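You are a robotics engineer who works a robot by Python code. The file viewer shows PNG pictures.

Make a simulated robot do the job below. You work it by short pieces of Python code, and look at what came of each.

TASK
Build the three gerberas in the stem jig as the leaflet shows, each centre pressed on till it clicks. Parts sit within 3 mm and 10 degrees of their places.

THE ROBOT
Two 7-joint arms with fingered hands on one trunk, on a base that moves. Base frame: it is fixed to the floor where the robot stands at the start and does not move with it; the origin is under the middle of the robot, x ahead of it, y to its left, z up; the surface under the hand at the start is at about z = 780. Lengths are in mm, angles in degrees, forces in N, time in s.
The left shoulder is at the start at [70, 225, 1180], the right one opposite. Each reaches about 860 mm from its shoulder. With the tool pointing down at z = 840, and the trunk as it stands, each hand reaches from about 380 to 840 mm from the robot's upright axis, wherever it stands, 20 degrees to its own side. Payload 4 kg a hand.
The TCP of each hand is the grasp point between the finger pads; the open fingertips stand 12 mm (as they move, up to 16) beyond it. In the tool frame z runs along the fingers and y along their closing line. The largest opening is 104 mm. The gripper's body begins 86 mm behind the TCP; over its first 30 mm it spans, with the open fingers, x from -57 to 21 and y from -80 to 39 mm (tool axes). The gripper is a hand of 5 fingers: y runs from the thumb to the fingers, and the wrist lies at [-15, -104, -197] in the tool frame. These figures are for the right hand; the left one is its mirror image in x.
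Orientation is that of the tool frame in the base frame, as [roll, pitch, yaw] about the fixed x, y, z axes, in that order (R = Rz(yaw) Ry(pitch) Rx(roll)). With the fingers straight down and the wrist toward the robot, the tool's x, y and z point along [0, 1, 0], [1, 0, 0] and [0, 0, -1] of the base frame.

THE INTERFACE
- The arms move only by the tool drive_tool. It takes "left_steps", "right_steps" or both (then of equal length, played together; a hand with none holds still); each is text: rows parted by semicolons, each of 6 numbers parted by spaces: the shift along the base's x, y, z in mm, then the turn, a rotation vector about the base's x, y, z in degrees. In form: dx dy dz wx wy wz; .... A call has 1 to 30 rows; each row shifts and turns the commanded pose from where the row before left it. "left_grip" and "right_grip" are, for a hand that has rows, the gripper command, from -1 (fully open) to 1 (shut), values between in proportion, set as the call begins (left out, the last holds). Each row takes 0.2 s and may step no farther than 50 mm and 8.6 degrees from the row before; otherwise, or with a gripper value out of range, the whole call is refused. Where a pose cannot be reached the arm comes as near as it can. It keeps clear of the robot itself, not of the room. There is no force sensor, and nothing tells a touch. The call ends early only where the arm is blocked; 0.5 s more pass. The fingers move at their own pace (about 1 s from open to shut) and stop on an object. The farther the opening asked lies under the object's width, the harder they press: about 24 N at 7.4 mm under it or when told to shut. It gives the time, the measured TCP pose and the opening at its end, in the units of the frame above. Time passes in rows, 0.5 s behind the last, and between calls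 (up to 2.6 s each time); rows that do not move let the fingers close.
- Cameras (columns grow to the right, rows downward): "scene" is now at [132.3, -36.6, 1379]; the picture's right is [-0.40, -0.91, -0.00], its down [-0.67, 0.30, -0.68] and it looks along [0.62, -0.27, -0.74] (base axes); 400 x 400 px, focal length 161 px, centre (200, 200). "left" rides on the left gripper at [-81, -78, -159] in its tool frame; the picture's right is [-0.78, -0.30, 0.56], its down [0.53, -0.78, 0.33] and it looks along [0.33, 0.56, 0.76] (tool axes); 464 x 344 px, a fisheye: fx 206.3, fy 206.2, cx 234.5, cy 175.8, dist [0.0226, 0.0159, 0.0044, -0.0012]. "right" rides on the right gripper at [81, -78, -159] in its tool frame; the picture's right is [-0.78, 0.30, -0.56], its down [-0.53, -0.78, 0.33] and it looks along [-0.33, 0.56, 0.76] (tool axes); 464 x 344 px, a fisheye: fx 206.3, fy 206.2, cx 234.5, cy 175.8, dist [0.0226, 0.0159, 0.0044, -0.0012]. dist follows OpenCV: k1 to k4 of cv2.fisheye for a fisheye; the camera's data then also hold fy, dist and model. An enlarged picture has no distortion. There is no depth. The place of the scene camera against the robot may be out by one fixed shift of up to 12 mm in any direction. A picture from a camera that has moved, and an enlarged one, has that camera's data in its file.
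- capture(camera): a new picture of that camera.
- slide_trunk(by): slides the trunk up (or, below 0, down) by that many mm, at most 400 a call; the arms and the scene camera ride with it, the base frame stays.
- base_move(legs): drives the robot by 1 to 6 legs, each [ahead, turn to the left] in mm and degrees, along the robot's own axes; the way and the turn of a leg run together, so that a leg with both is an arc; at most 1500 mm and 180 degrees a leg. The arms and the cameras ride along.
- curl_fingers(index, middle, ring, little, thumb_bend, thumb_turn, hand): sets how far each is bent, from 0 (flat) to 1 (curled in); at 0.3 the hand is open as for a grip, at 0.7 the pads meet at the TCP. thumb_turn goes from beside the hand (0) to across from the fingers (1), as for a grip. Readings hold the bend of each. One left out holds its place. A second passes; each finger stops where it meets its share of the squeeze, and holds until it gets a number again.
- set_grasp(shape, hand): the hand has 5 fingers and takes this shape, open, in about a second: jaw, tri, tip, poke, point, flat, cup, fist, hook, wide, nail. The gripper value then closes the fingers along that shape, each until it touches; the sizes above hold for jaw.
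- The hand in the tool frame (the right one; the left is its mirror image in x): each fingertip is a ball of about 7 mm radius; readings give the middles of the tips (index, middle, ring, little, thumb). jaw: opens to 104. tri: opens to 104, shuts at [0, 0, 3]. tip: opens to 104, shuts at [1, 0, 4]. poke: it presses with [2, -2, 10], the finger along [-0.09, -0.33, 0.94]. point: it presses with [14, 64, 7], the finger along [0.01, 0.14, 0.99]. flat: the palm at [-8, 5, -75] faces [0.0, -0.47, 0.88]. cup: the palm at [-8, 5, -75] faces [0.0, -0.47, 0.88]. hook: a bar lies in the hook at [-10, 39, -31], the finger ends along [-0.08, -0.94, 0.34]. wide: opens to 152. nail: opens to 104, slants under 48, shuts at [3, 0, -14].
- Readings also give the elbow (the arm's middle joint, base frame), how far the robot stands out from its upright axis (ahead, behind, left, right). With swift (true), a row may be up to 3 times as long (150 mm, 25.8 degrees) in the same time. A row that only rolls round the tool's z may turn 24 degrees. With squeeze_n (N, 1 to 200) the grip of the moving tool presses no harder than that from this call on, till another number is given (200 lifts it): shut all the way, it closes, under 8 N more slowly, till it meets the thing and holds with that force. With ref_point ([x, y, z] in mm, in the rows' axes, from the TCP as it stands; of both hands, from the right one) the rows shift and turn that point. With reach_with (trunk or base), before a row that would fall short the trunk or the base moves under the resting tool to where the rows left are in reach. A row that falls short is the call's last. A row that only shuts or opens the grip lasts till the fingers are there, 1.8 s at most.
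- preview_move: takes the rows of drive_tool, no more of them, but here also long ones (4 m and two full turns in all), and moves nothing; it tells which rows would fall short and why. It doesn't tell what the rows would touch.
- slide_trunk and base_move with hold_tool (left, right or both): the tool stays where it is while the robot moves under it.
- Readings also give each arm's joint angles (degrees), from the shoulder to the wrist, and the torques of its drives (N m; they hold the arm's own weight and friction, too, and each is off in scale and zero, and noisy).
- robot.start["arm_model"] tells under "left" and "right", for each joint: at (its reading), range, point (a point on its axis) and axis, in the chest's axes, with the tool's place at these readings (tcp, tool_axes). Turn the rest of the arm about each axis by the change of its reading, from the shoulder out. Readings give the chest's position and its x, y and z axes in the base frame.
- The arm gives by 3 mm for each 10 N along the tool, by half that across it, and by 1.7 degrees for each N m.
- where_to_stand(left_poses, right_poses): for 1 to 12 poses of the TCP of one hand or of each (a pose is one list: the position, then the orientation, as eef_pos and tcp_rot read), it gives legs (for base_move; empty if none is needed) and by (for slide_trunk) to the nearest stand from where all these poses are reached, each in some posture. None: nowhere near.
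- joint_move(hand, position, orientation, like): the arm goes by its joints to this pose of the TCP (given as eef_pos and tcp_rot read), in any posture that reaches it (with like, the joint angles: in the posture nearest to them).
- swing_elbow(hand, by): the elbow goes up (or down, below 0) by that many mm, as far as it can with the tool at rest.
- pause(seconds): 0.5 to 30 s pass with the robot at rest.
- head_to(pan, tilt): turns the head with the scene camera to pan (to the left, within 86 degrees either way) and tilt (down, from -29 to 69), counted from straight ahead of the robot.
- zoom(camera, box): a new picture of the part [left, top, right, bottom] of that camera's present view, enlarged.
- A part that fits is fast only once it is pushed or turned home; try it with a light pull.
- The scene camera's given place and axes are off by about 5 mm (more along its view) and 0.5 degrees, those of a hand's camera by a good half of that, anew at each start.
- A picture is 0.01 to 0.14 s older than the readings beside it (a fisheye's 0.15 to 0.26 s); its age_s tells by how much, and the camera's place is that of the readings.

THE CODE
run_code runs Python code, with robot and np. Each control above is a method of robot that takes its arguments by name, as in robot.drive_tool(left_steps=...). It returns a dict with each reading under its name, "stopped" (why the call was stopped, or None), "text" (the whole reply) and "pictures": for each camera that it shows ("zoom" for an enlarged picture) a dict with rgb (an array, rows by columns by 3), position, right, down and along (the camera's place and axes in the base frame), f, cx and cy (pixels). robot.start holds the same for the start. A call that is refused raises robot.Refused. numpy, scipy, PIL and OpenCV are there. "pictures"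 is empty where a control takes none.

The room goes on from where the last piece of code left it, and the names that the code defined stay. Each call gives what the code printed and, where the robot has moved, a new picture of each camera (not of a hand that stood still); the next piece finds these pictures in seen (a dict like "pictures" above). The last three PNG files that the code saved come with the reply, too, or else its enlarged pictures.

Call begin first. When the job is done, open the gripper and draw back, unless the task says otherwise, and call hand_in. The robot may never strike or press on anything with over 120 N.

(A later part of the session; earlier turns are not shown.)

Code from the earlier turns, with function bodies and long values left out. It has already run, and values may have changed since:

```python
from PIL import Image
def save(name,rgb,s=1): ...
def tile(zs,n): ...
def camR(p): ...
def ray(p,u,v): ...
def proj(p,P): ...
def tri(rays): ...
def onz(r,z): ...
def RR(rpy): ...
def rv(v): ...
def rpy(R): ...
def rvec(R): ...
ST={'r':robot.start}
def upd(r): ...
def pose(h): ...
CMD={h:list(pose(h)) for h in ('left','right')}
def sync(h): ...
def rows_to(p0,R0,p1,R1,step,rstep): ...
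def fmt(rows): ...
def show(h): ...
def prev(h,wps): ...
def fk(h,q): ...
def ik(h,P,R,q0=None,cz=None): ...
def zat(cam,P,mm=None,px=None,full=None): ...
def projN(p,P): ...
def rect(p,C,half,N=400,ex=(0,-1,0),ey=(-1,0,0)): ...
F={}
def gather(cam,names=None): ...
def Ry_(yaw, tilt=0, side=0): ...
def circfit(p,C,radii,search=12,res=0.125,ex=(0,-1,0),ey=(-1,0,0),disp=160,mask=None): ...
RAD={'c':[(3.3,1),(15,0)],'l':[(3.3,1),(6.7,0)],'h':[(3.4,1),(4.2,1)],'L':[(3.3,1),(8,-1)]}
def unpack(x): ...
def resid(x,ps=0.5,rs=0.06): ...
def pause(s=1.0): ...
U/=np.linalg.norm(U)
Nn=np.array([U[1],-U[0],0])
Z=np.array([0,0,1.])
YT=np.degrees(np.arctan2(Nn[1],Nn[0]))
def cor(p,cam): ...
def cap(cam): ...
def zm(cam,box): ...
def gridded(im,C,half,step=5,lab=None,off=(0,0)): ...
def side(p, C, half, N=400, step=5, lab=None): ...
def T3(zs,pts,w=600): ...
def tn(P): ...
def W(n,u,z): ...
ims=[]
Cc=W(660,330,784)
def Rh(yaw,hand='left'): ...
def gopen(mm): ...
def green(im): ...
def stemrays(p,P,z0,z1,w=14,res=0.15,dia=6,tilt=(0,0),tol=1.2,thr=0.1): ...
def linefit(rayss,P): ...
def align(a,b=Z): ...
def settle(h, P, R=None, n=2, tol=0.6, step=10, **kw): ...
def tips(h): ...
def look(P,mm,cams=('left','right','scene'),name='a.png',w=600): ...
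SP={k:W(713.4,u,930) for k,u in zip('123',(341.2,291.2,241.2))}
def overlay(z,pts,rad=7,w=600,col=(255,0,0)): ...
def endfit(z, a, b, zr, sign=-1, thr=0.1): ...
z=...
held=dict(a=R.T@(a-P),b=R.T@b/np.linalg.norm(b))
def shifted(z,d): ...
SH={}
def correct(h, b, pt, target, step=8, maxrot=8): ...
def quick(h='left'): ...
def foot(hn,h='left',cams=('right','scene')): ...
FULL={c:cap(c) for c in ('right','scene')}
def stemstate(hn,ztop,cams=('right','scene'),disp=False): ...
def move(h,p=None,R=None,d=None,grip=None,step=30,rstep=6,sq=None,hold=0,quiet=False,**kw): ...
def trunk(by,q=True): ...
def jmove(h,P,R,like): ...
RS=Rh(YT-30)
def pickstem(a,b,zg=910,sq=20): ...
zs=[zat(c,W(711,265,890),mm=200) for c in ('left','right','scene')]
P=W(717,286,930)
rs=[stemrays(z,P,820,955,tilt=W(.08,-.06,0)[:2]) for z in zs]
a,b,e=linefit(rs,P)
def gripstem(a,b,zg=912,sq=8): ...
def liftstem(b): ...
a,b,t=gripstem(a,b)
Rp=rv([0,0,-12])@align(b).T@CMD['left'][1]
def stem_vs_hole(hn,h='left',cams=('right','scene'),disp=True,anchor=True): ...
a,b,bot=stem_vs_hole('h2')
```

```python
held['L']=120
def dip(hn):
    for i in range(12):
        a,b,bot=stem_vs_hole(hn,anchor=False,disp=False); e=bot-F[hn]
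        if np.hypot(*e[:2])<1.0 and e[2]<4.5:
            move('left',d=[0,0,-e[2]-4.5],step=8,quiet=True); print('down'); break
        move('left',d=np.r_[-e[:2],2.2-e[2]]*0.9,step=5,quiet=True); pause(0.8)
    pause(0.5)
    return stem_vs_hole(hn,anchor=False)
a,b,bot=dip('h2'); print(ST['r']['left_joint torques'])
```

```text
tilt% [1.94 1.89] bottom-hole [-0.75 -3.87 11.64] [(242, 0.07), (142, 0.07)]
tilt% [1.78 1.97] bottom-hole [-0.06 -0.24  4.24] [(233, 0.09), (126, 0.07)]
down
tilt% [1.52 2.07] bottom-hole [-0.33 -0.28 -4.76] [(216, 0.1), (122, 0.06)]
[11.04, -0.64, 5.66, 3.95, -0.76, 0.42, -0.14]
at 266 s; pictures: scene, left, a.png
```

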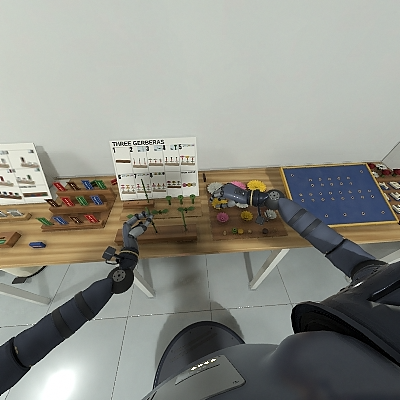

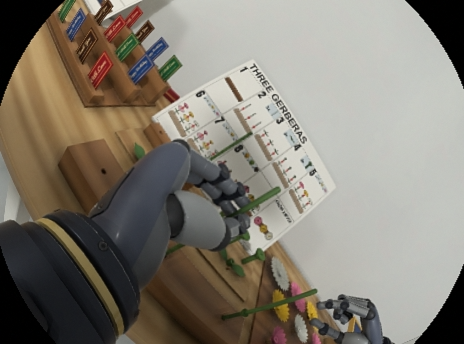

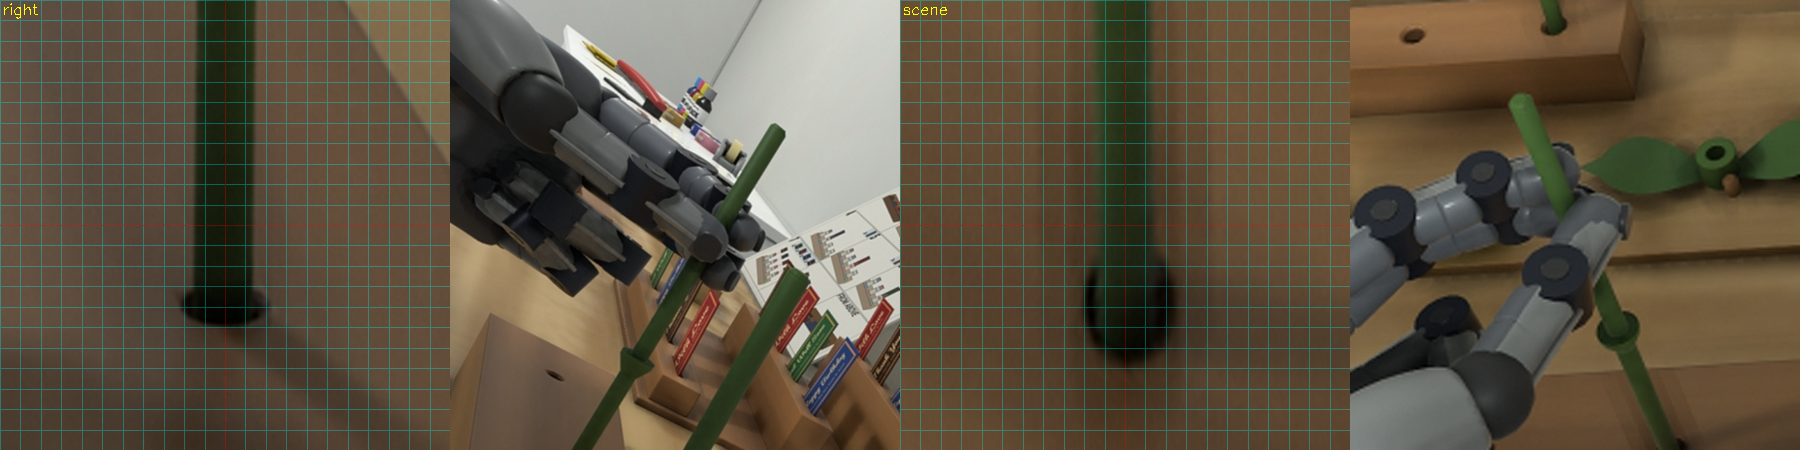

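```python
def seat(hn,b):
    L=held['L']; move('left',d=np.r_[(-b*L)[:2],-4],step=3,quiet=True); pause(0.5)
    for i in range(6):
        zt=pose('left')[0][2]+166.5-L
        top,b=stemstate(hn,max(zt,959)); print(ST['r']['left_joint torques'])
        e=(top-F[hn])*0.6; rem=zt-957.5
        if rem<0.8: break
        move('left',d=[-e[0],-e[1],-min(rem,8)],step=3,quiet=True); pause(0.5)
    move('left',grip=gopen(30),hold=3,quiet=True); pause(0.8)
    R=CMD['left'][1]
    move('left',d=-R[:,2]*25,step=10,quiet=True); move('left',d=Z*110,quiet=True); pause(0.5)
    return stemstate(hn,959,disp=True)
top,b=seat('h2',b)
```

```text
tilt% [-0.21  0.03] top-hole [  0.12  -0.62 158.16] top z 978.0 TCP z 931.6 [(np.int64(185), -0.0, 0.08), (np.int64(131), 0.0, 0.06)]
[10.91, -0.4, 5.57, 3.99, -0.79, 0.45, -0.15]
tilt% [-0.2   0.06] top-hole [ -0.47  -0.58 150.26] top z 970.1 TCP z 922.2 [(np.int64(197), -0.0, 0.07), (np.int64(127), 0.0, 0.09)]
[10.84, -0.65, 5.4, 3.72, -0.84, 0.42, -0.11]
tilt% [ 0.42 -0.21] top-hole [  0.48  -1.09 142.06] top z 961.9 TCP z 915.1 [(np.int64(196), -0.0, 0.07), (np.int64(114), 0.0, 0.07)]
[11.42, 0.01, 5.42, 3.97, -0.72, 0.49, -0.13]
tilt% [-0.12  0.54] top-hole [ -0.51   0.35 138.96] top z 958.8 TCP z 911.2 [(np.int64(197), -0.0, 0.08), (np.int64(110), 0.0, 0.09)]
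[10.18, 0.02, 5.0, 3.79, -0.61, 0.36, -0.18]
tilt% [-0.18 -0.02] top-hole [ -0.46  -0.36 138.86] top z 958.7 TCP z 1021.7 [(np.int64(227), 0.0, 0.06), (np.int64(196), -0.0, 0.04)]
at 277 s; pictures: scene, left, a.png
```

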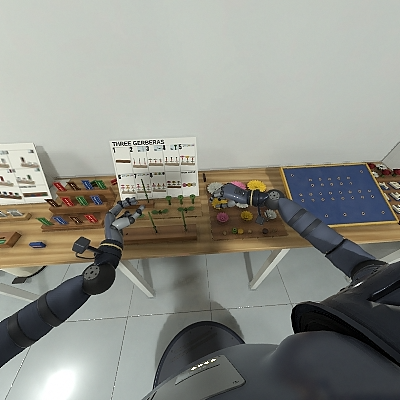

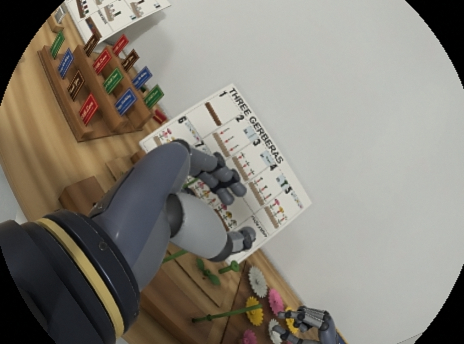

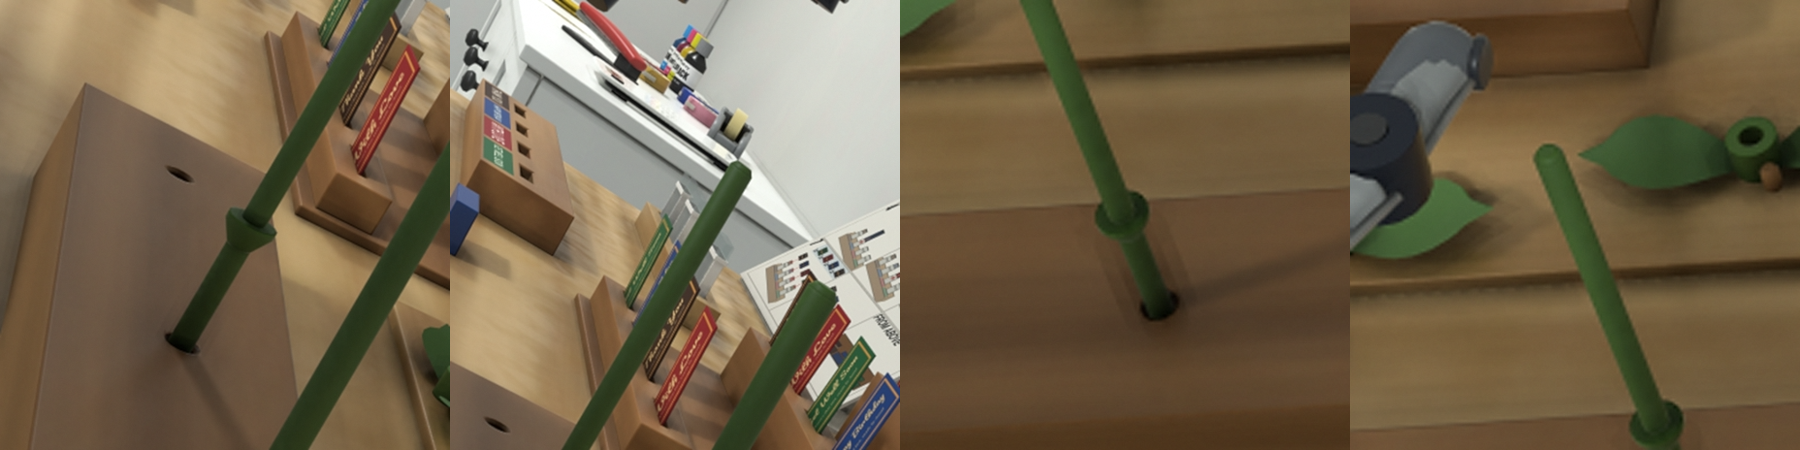

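```python
RS=Rh(YT-38)
move('left',W(560,300,1030),RS,quiet=True); move('left',W(650,300,1000),quiet=True); move('left',W(655,295,925)); pause(1)
zs=[zat(c,W(711,241,890),mm=200) for c in ('left','right','scene')]
rs=[stemrays(z,SP['3'],820,955) for z in zs]; a,b,e=linefit(rs,SP['3']); print(tn(a),tn(b),e)
assert np.linalg.norm(a-SP['3'])<2.5
a,b,t=gripstem(a,b)
if abs(t[2]-1)<3: a,b=liftstem(b)
```

```text
left t 280.1 pos [715.9  50.  924.5] err [-0.62 -1.48 -0.5 ] rerr [-0.19 -0.07  0.14] open 31.3 q [ 42.  24. -65.  68. 103.  23.  38.]
[713.21 241.34 930.  ] [ 0.03 -0.03  1.  ] [(np.int64(98), -0.17, 0.13), (np.int64(223), -0.06, 0.07), (np.int64(235), 0.1, 0.1)]
left at [696.72 255.25 913.3 ] miss [ 0.1  -0.51  0.76] rerr [0.11 0.06 0.24] open 31.3 q [ 46.  14. -66.  56. 100.  22.  39.] elb [192. 372. 999.]
left at [713.12 243.9  911.9 ] miss [ 0.75  0.45 -0.14] rerr [0.13 0.02 0.04] open 31.3 q [ 48.  10. -66.  49.  96.  22.  44.] elb [ 212.  356. 1002.]
[[-7.6, 5.5, 3.5], [7.4, 4.8, 4.0], [25.1, -4.2, -66.5], [36.9, -6.1, -71.2], [0.7, -10.0, 2.2]] 1.2
[712.07 241.71 911.8 ] [  3.13  -3.12 100.  ] [(np.int64(91), -0.05, 0.15), (np.int64(212), -0.02, 0.08), (np.int64(168), 0.04, 0.11)] [-0.03 -2.37  0.52] [-100.08    0.04    1.65]
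[338.89 259.26 986.2 ] [231.95  21.79 100.  ] [(np.int64(4), -0.0, 0.0)] [   7.09 -219.12 -305.25] [-103.68  160.45  166.68]
Traceback (most recent call last):
  File "code45", line 8, in <module>
    if abs(t[2]-1)<3: a,b=liftstem(b)
                          ~~~~~~~~^^^
  File "code41", line 15, in liftstem
    zb=endfit(z,a,b,(P[2]-130,P[2]-100))+max(2.3*np.tan(el),3*np.tan(el)-.7)
       ~~~~~~^^^^^^^^^^^^^^^^^^^^^^^^^^^
  File "code23", line 7, in endfit
    return gz[i[0]] if sign<0 else gz[i[-1]]
              ~^^^
IndexError: index 0 is out of bounds for axis 0 with size 0
at 295 s; pictures: scene, left, a.png
```

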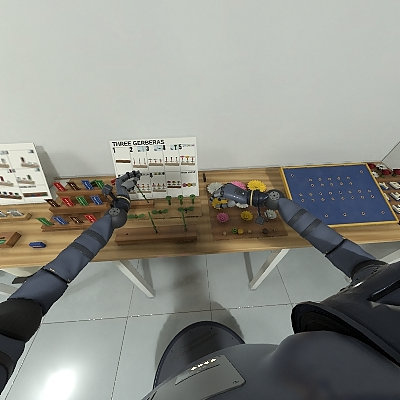

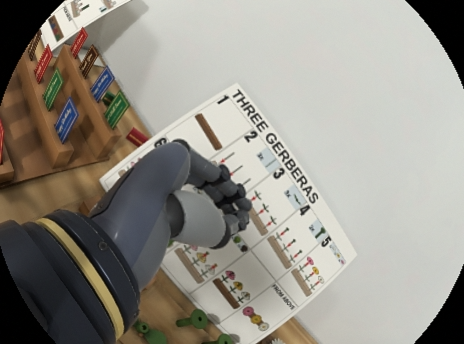

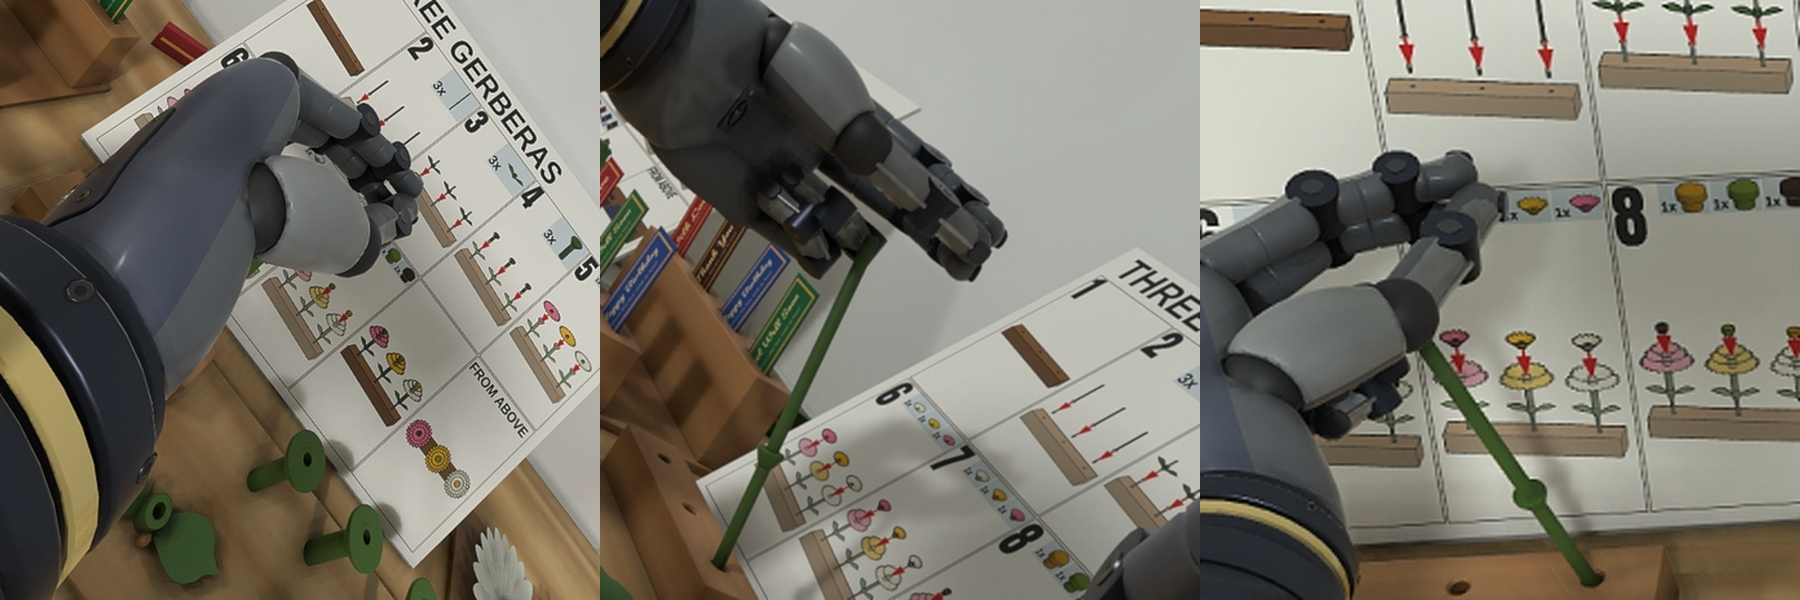

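```python
top,e1=T3(zs0:=[zat(c,pose('left')[0]-Z*40,mm=200) for c in ('left','right','scene')],[None,(768,457),(1528,494)]); print('collar',tn(top),e1)
ft,e1=T3(zs0,[None,(720,566),(1592,579)]); print('foot',tn(ft),e1)
b=(top-ft)/(top-ft)[2]; P=ft+b*(900-ft[2])
rs=[stemrays(z,P,822,960,tilt=b[:2],tol=1.6) for z in zs0[1:]]; a,b,e=linefit(rs,P); print(tn(a),tn(b),e)
tp=a+b*(960-900); print(tn(tp)); Pl,Rl=pose('left'); print(Rl.T@(tp-Pl))
zs=[zat('right',tp,mm=80),zat('right',ft,mm=80),zat('scene',ft,mm=80)]
save('a.png',tile([side(zs[0],tp,30,600)[0],side(zs[1],ft+Z*20,35,600)[0],np.array(Image.fromarray(zs[2]['rgb']).resize((600,600)))],3))
```

```text
collar [703.66 255.52 864.28] [0.93 0.93]
foot [709.78 246.52 812.41] [0.11 0.11]
[697.22 257.48 900.  ] [-0.13  0.13  1.  ] [(np.int64(248), 0.02, 0.17), (np.int64(217), 0.0, 0.14)]
[689.58 265.07 960.  ]
[ 27.08   1.06 -31.71]
at 295 s; pictures: a.png
```

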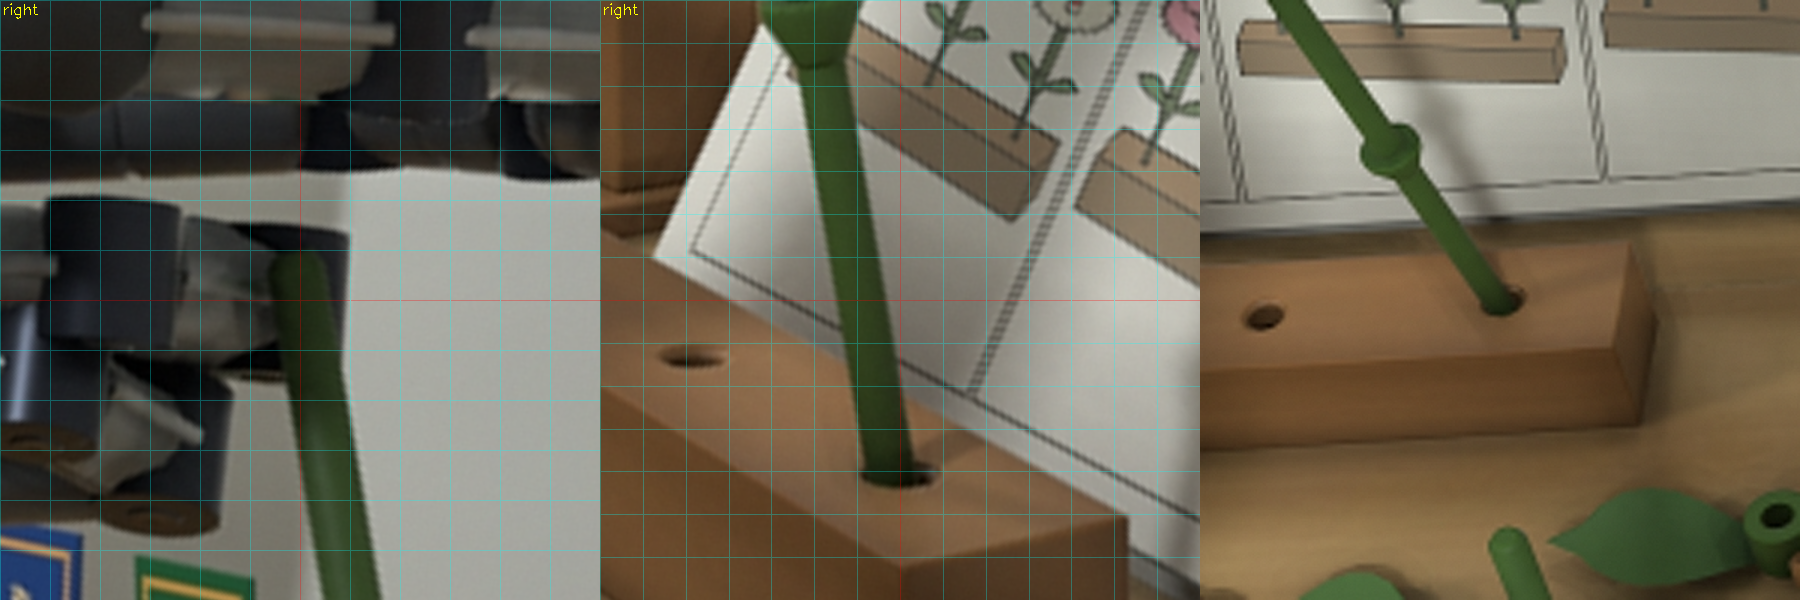

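```python
move('left',d=Z*60,step=10,quiet=True)
move('left',W(635,320,1040),grip=gopen(30),quiet=True); move('left',W(640,315,930),quiet=True); pause(1)
zs=[zat(c,W(700,255,890),mm=200) for c in ('left','right','scene')]
rs=[stemrays(z,a,822,960,tilt=b[:2],tol=1.6) for z in zs]; a,b,e=linefit(rs,a); print(tn(a),tn(b),e)
def gripstem(a,b,zg=912,sq=8,zt=2.6,k=.6):
    Rg=align(b*[k,k,1])@RS; Pg=a+b*(zg-a[2])-zt*Rg[:,2]+1.0*Rg[:,1]
    move('left',Pg-45*Rg[:,2],Rg,step=20,grip=gopen(30),quiet=True); settle('left',Pg-20*Rg[:,2]); settle('left',Pg)
    move('left',grip=1,sq=sq,hold=6,quiet=True); pause(1.5); print(ST['r']['left_fingertips'],ST['r']['left_opening'])
    return instem()
def instem(b0=None):
    b0=b if b0 is None else b0
    P,R=pose('left'); zs=look(P-Z*20,150)
    rs=[stemrays(z,P+R[:,2]*2,max(825,P[2]-110),P[2]+45,w=14,tilt=b0[:2],tol=1.4) for z in zs]; a,b1,e=linefit(rs,P); print(tn(a),tn(b1)*100,[(int(x[0]),x[2]) for x in e], R.T@(a-P),R.T@b1*100)
    return a,b1,R.T@(a-P)
a,b,t=gripstem(a,b,zg=917,k=0.8)
```

```text
[697.44 257.7  900.  ] [-0.12  0.13  1.  ] [(np.int64(123), 0.07, 0.08), (np.int64(249), 0.07, 0.17), (np.int64(252), -0.07, 0.14)]
left at [679.13 274.15 913.6 ] miss [ 0.85 -0.3  -0.18] rerr [0.24 0.23 0.23] open 31.1 q [ 42.  14. -62.  53.  77.  28.  65.] elb [178. 371. 985.]
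left at [694.59 261.92 916.6 ] miss [ 0.69 -0.36 -0.01] rerr [0.33 0.27 0.23] open 31.1 q [ 44.  10. -63.  48.  76.  28.  67.] elb [193. 354. 992.]
[[-10.6, 5.2, 5.2], [8.3, 5.1, 4.0], [25.1, -4.6, -65.8], [37.3, -5.3, -71.0], [-1.2, -11.4, 2.8]] 0.0
[694.92 256.83 916.4 ] [-13.02  10.36 100.  ] [(100, 0.46), (204, 0.17), (197, 0.17)] [ 0.53 -3.9   3.29] [-101.31   -1.93   -3.08]
at 309 s; pictures: scene, left, a.png
```

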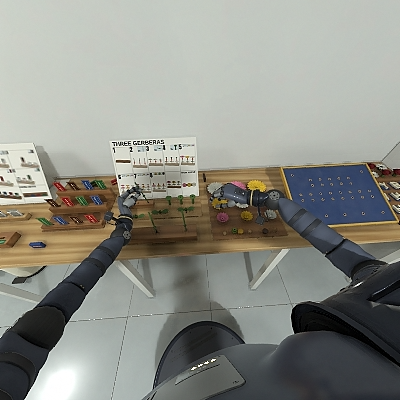

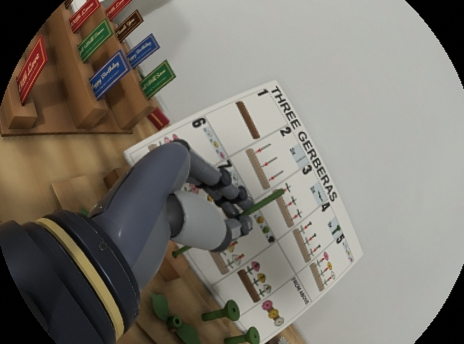

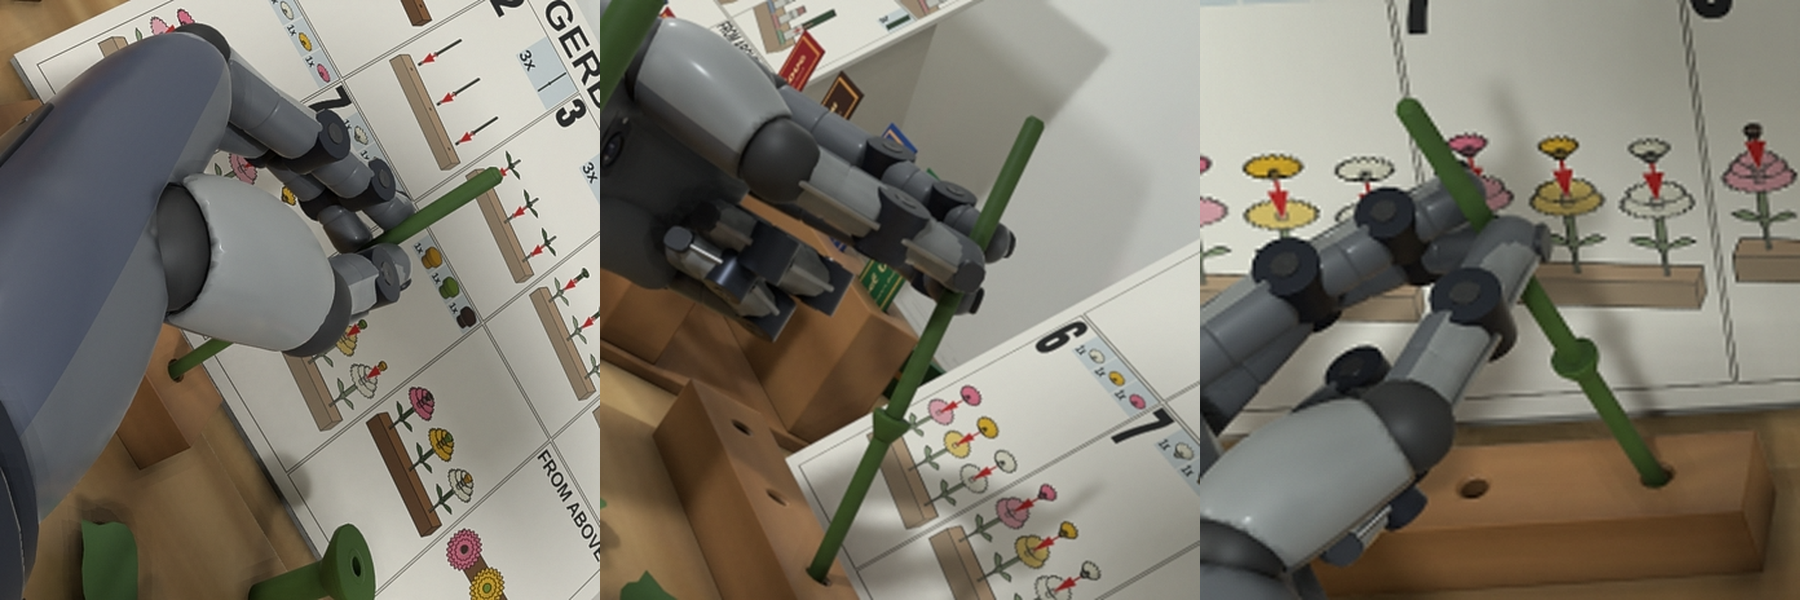

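```python
piv=a+b*(810-a[2])
for k in (0.5,1.0):
    P,R=pose('left'); Q=rv(rvec(align(b).T)*k)
    move('left',CMD['left'][0]+(piv+Q@(P-piv)-P),Q@CMD['left'][1],step=3,rstep=1.5,quiet=True); pause(1.5)
    a,b,t=instem(Q@b)
pause(3); a,b,t=instem(); print(ST['r']['left_fingertips'],ST['r']['left_opening'])
```

```text
[701.96 252.23 918.3 ] [ -6.78   6.35 100.  ] [(103, 0.26), (211, 0.09), (201, 0.11)] [ 0.36 -4.48  4.3 ] [-100.39   -0.96   -2.85]
[709.58 246.41 919.5 ] [ -0.44   1.11 100.  ] [(104, 0.13), (233, 0.1), (202, 0.13)] [-0.06 -2.25  3.1 ] [-99.93  -0.45  -3.8 ]
[709.73 246.36 919.5 ] [ -0.2    1.08 100.  ] [(108, 0.11), (232, 0.1), (202, 0.13)] [-0.07 -2.2   3.25] [-99.94  -0.33  -3.59]
[[-8.8, 5.4, 5.0], [9.2, 4.8, 2.6], [24.9, -4.8, -64.6], [37.3, -5.3, -71.0], [-1.2, -11.4, 2.8]] 0.0
at 318 s; pictures: scene, left, a.png
```

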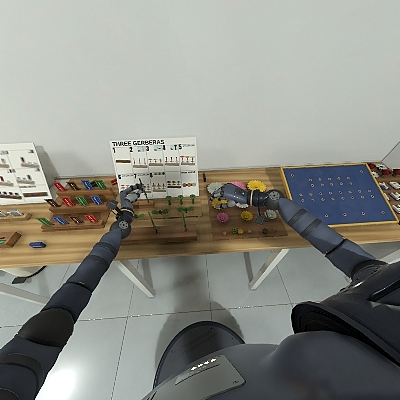

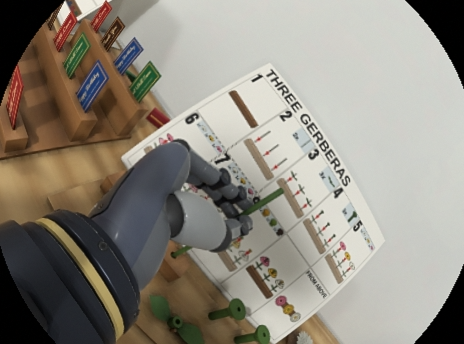

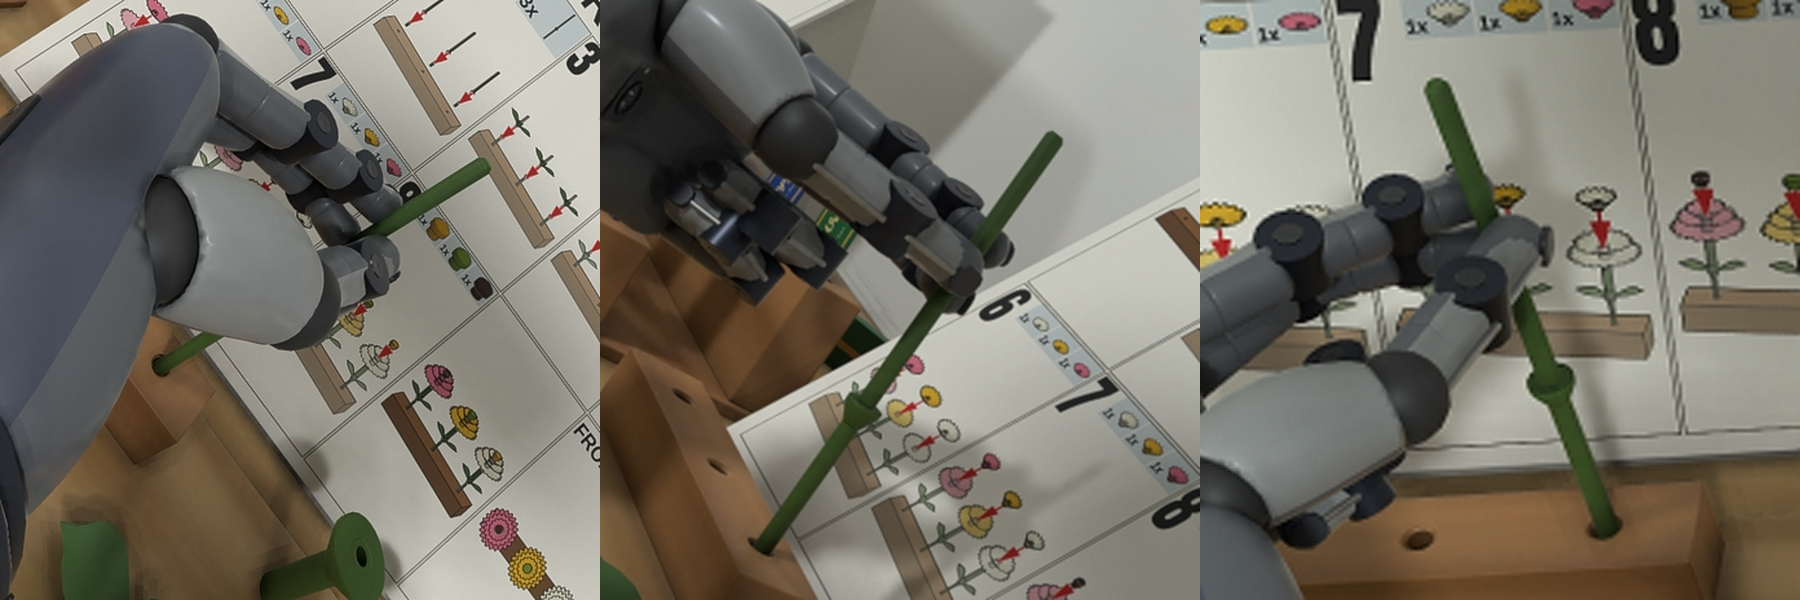

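```python
a,b=liftstem(b)
assert abs(held['a'][2]-2.5)<3.5
Rp=rv([0,0,10])@align(b).T@CMD['left'][1]
move('left',W(640,306,985),Rp,step=20,rstep=2,quiet=True)
settle('left',F['h1']+Z*(held['L']+14)-Rp@held['a'],step=20); pause(1.5)
a,b,bot=stem_vs_hole('h1')
```

```text
[709.57 245.7  992.2 ] [ -1.05   3.92 100.  ] [(np.int64(95), -0.26, 0.29), (np.int64(258), -0.05, 0.07), (np.int64(241), 0.1, 0.11)] [-0.06 -3.43  3.39] [-99.89   1.39  -6.  ]
{'a': array([-0.06, -3.43,  3.39]), 'b': array([-1.  ,  0.01, -0.06]), 'L': np.float64(117.46767035080347)}
left at [523.2  311.34 951.9 ] miss [-0.08  0.11  0.42] rerr [ 0.19 -0.16 -0.29] open 0.0 q [ 26.  41. -59. 106. 131.  42.   2.] elb [ 33. 469. 989.]
right shift [ 0.52 -0.9   0.  ] 0.22
scene shift [0.82 0.37 0.  ] 0.2
tilt% [-0.28 -0.79] bottom-hole [ 0.51  1.85 14.74] [(243, 0.09), (193, 0.09)]
at 328 s; pictures: scene, left, a.png
```

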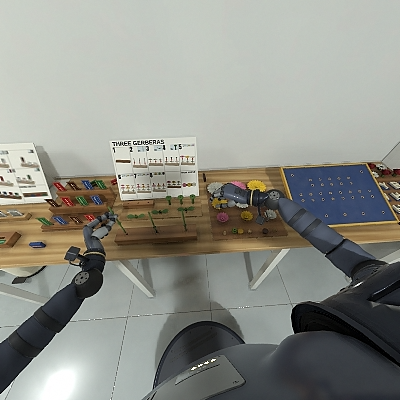

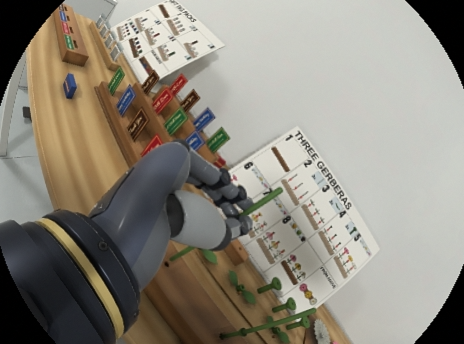

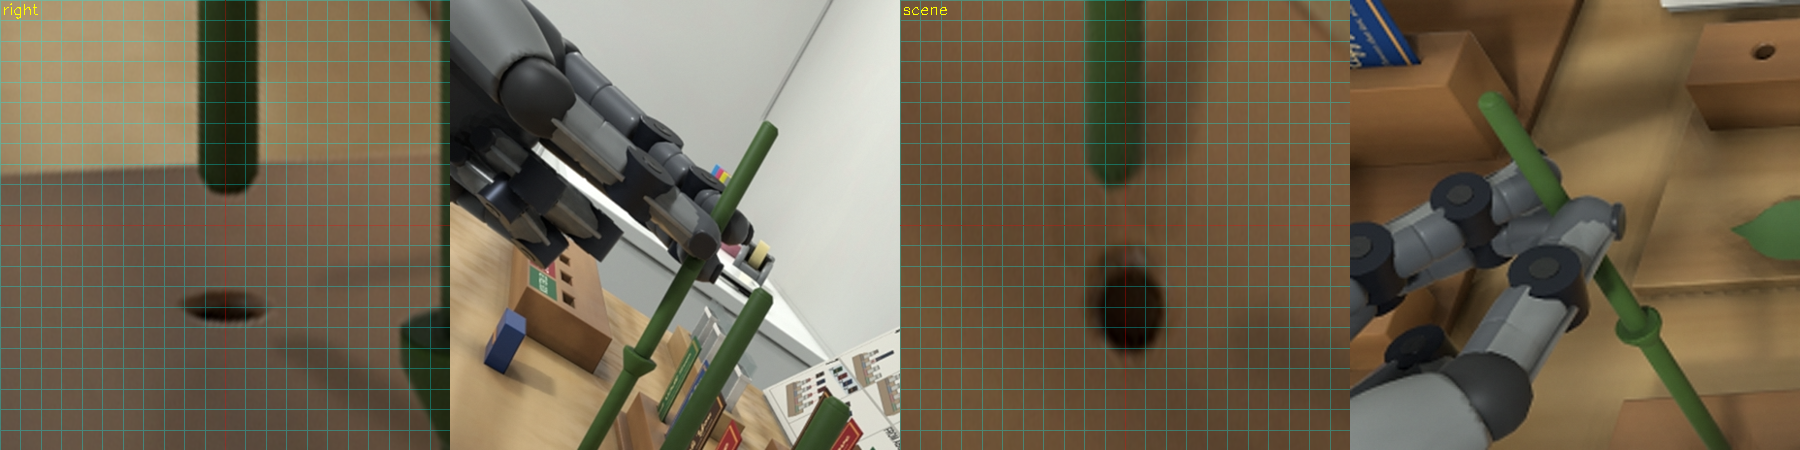

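```python
held['L']=120.5
a,b,bot=dip('h1'); print(ST['r']['left_joint torques'])
Image.open('a.png').save('b.png')
top,b2=stemstate('h1',pose('left')[0][2]+166.5-held['L'])
if top[2]<984 and np.hypot(*(bot-F['h1'])[:2])<1.2: top,b=seat('h1',b)
```

```text
tilt% [-0.37 -0.82] bottom-hole [ 0.51  1.84 11.7 ] [(242, 0.07), (187, 0.08)]
tilt% [1.22 1.23] bottom-hole [-2.02 -2.01  2.02] [(229, 0.1), (183, 0.08)]
tilt% [0.84 0.69] bottom-hole [ 0.61 -0.02  3.41] [(237, 0.1), (174, 0.08)]
down
tilt% [1.14 0.85] bottom-hole [ 0.42 -0.25 -5.29] [(225, 0.1), (182, 0.08)]
[10.64, 2.3, 5.46, 4.2, -0.77, 0.27, -0.13]
tilt% [1.3  0.96] top-hole [  2.48   1.28 163.42] top z 983.2 TCP z 935.0 [(np.int64(184), -0.0, 0.09), (np.int64(151), 0.0, 0.07)]
tilt% [0.39 0.85] top-hole [  0.18   0.17 159.52] top z 979.3 TCP z 932.4 [(np.int64(189), -0.0, 0.11), (np.int64(148), 0.0, 0.07)]
[10.12, 1.99, 5.34, 4.26, -0.78, 0.27, -0.15]
tilt% [0.87 0.9 ] top-hole [  0.93   0.31 151.52] top z 971.3 TCP z 923.1 [(np.int64(196), -0.01, 0.11), (np.int64(149), 0.0, 0.06)]
[10.43, 2.13, 5.45, 4.45, -0.76, 0.28, -0.15]
tilt% [0.05 0.44] top-hole [ -0.34   0.04 143.02] top z 962.8 TCP z 915.5 [(np.int64(198), -0.0, 0.1), (np.int64(165), 0.0, 0.07)]
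[10.45, 1.81, 5.41, 4.3, -0.72, 0.29, -0.14]
tilt% [0.1  0.53] top-hole [  0.15   0.2  139.52] top z 959.3 TCP z 910.5 [(np.int64(194), -0.0, 0.09), (np.int64(169), 0.0, 0.07)]
[10.19, 2.0, 5.23, 4.2, -0.77, 0.37, -0.14]
tilt% [ 0.06 -0.45] top-hole [  0.4   -1.41 139.32] top z 959.1 TCP z 1021.2 [(np.int64(228), 0.0, 0.06), (np.int64(211), -0.0, 0.04)]
at 343 s; pictures: scene, left, b.png, a.png
```

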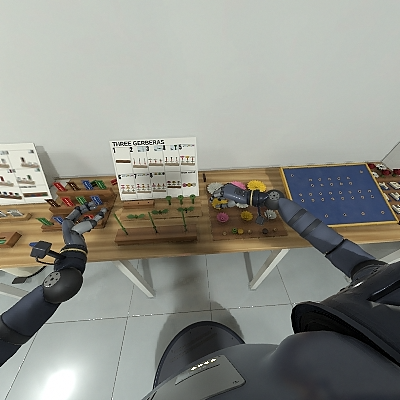

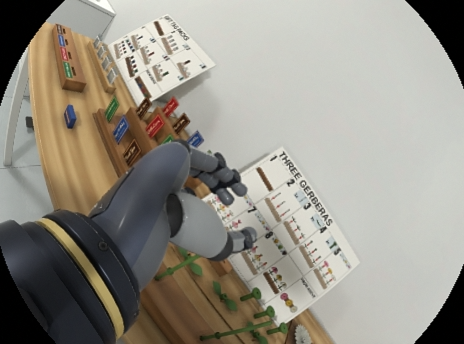

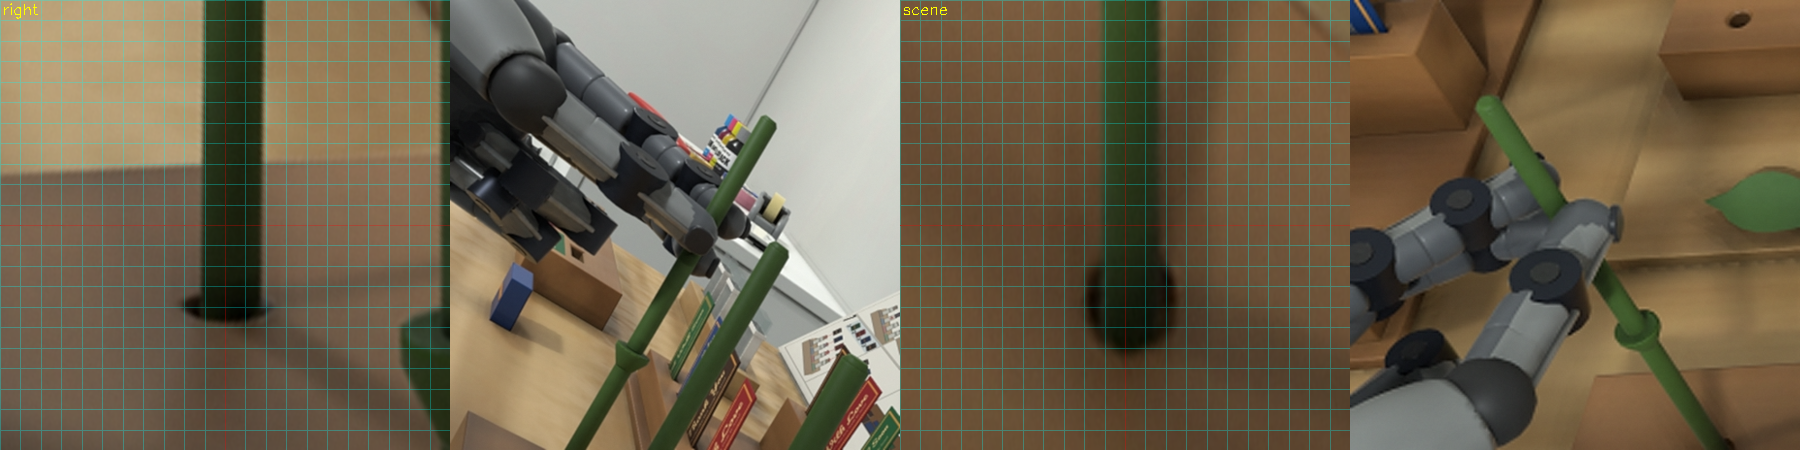

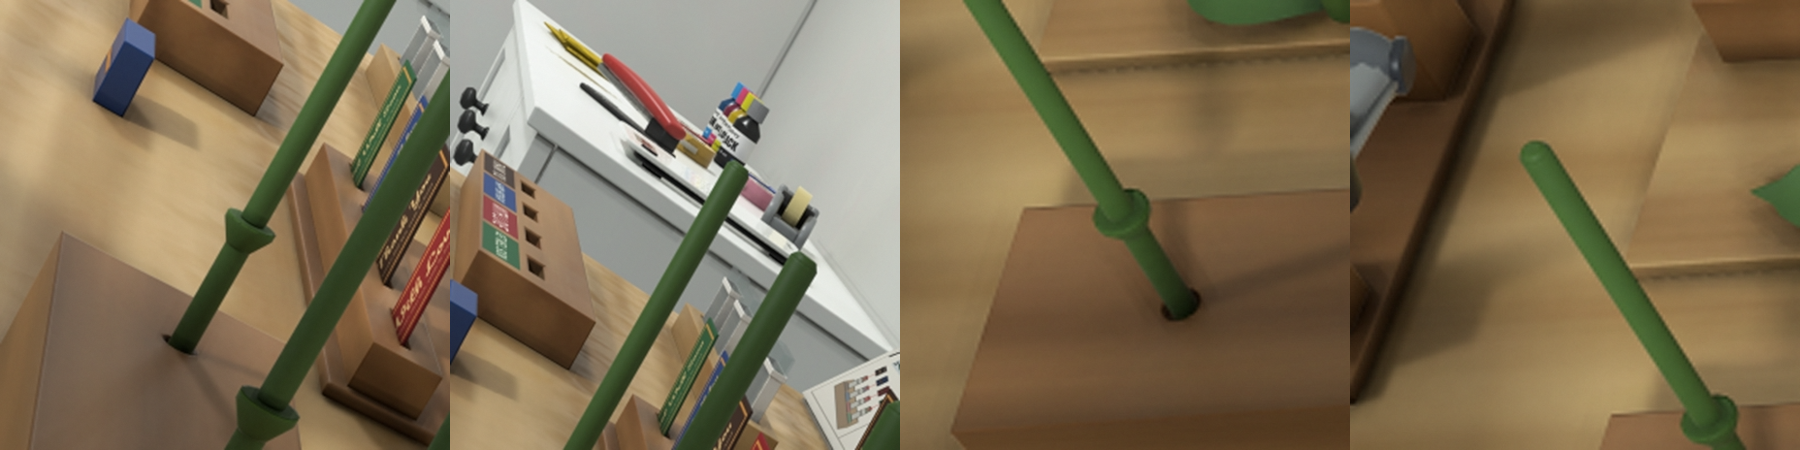

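```python
move('left',W(540,300,1090),quiet=True)
upd(robot.set_grasp(shape='tip',hand='left'))
move('left',W(600,220,1060),Ry_(YT,0),grip=gopen(22),rstep=5); 
move('right',W(640,-60,1020),Ry_(YT+60,50)); pause(1.5)
print(ST['r']['left_fingertips'])
P,R=pose('left')
Cc=P+R@np.array([0,-40,-90])
z=zat('right',Cc,mm=260); print(R.T@(z['position']-P))
z2=zat('scene',Cc,mm=300)
save('a.png',tile([gridded(rect(z,Cc,130,780,R[:,1],R[:,2]),Cc,130,10),gridded(rect(z2,Cc,130,780,R[:,0],R[:,2]),Cc,130,10)],2))
f=cap('left')
ims=[]
for n in ('l1','l2','l3'):
    for c in ('left','scene'):
        z=zat(c,F[n],mm=130); ims.append(gridded(rect(z,F[n]-Z*6,55,550,-U,-Nn),F[n],55,10,n+c))
save('b.png',tile(ims[0::2]+ims[1::2],3))
```

```text
['left hand out of reach, approached as far as the arm can: row 4 (row 4: joint 5 at its end (1 is at the shoulder); short by 3.0 mm and 3.0 degrees)']
left t 347.3 pos [ 614.    81.9 1084.4] err [0. 0. 0.] rerr [0. 0. 0.] open 22.0 q [ 113.   34. -142.  118.  164.   61.   30.]
Traceback (most recent call last):
  File "code51", line 4, in <module>
    move('left',W(600,220,1060),Ry_(YT,0),grip=gopen(22),rstep=5);
    ~~~~^^^^^^^^^^^^^^^^^^^^^^^^^^^^^^^^^^^^^^^^^^^^^^^^^^^^^^^^^
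  File "code33", line 15, in move
    print(bad); pause(0.5); sync(h); OFF[h]=np.zeros(3); show(h); raise RuntimeError('stopped')
                                                                  ^^^^^^^^^^^^^^^^^^^^^^^^^^^^^
RuntimeError: stopped
at 347 s; pictures: scene, left
```

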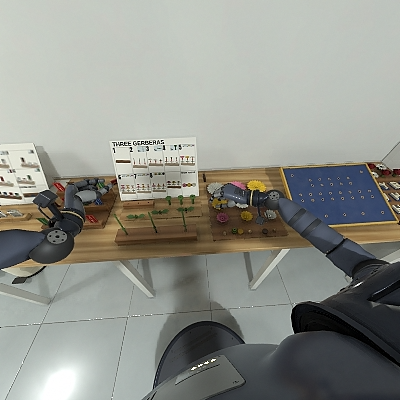

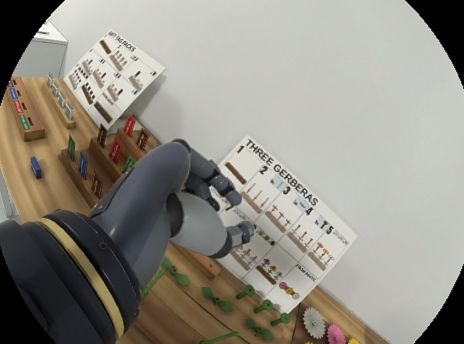

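```python
trunk(70)
q,_,_=ik('left',W(600,300,1130),Ry_(YT-15,0),q0=[60,30,-70,100,35,-80,50]); print(q)
jmove('left',W(600,300,1130),Ry_(YT-15,0),q)
trunk(-70)
move('left',W(600,220,1050),Ry_(YT,0))
move('right',W(640,-60,1020),Ry_(YT+60,50)); pause(1.5)
print(ST['r']['left_fingertips'])
P,R=pose('left')
Cc=P+R@np.array([0,-40,-90])
z=zat('right',Cc,mm=260); print(R.T@(z['position']-P))
z2=zat('scene',Cc,mm=300)
save('a.png',tile([gridded(rect(z,Cc,130,780,R[:,1],R[:,2]),Cc,130,10),gridded(rect(z2,Cc,130,780,R[:,0],R[:,2]),Cc,130,10)],2))
ims=[]
for n in ('l1','l2','l3'):
    for c in ('left','scene'):
        z=zat(c,F[n],mm=130); ims.append(gridded(rect(z,F[n]-Z*6,55,550,-U,-Nn),F[n],55,10,n+c))
save('b.png',tile(ims[0::2]+ims[1::2],3))
```

```text
[ 85.  28. -75.  77.  74. -66.  14.]
left t 353.6 pos [ 666.7   76.2 1129.7] err [ 0.1   1.09 -0.3 ] rerr [-0.44  0.07 -0.06] open 22.7 q [ 85.  27. -74.  77.  74. -66.  13.]
left t 356.8 pos [ 640.1    0.2 1051.4] err [1.04 0.2  1.4 ] rerr [0.03 0.09 0.14] open 22.7 q [ 85.  19. -78.  82.  59. -73.  44.]
right t 357.9 pos [ 581.  -276.7 1019. ] err [ 0.77 -0.05 -1.  ] rerr [-0.05  0.22  0.14] open 20.3 q [  9.  50.  -4. 102. 113. -32. -58.]
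[[-0.6, 18.6, 4.3], [9.2, -3.3, -46.6], [24.1, -7.9, -54.7], [35.9, -7.1, -61.9], [0.1, -19.4, 2.5]]
[-388.93 -111.66  -13.58]
at 359 s; pictures: scene, right, left, a.png, b.png
```

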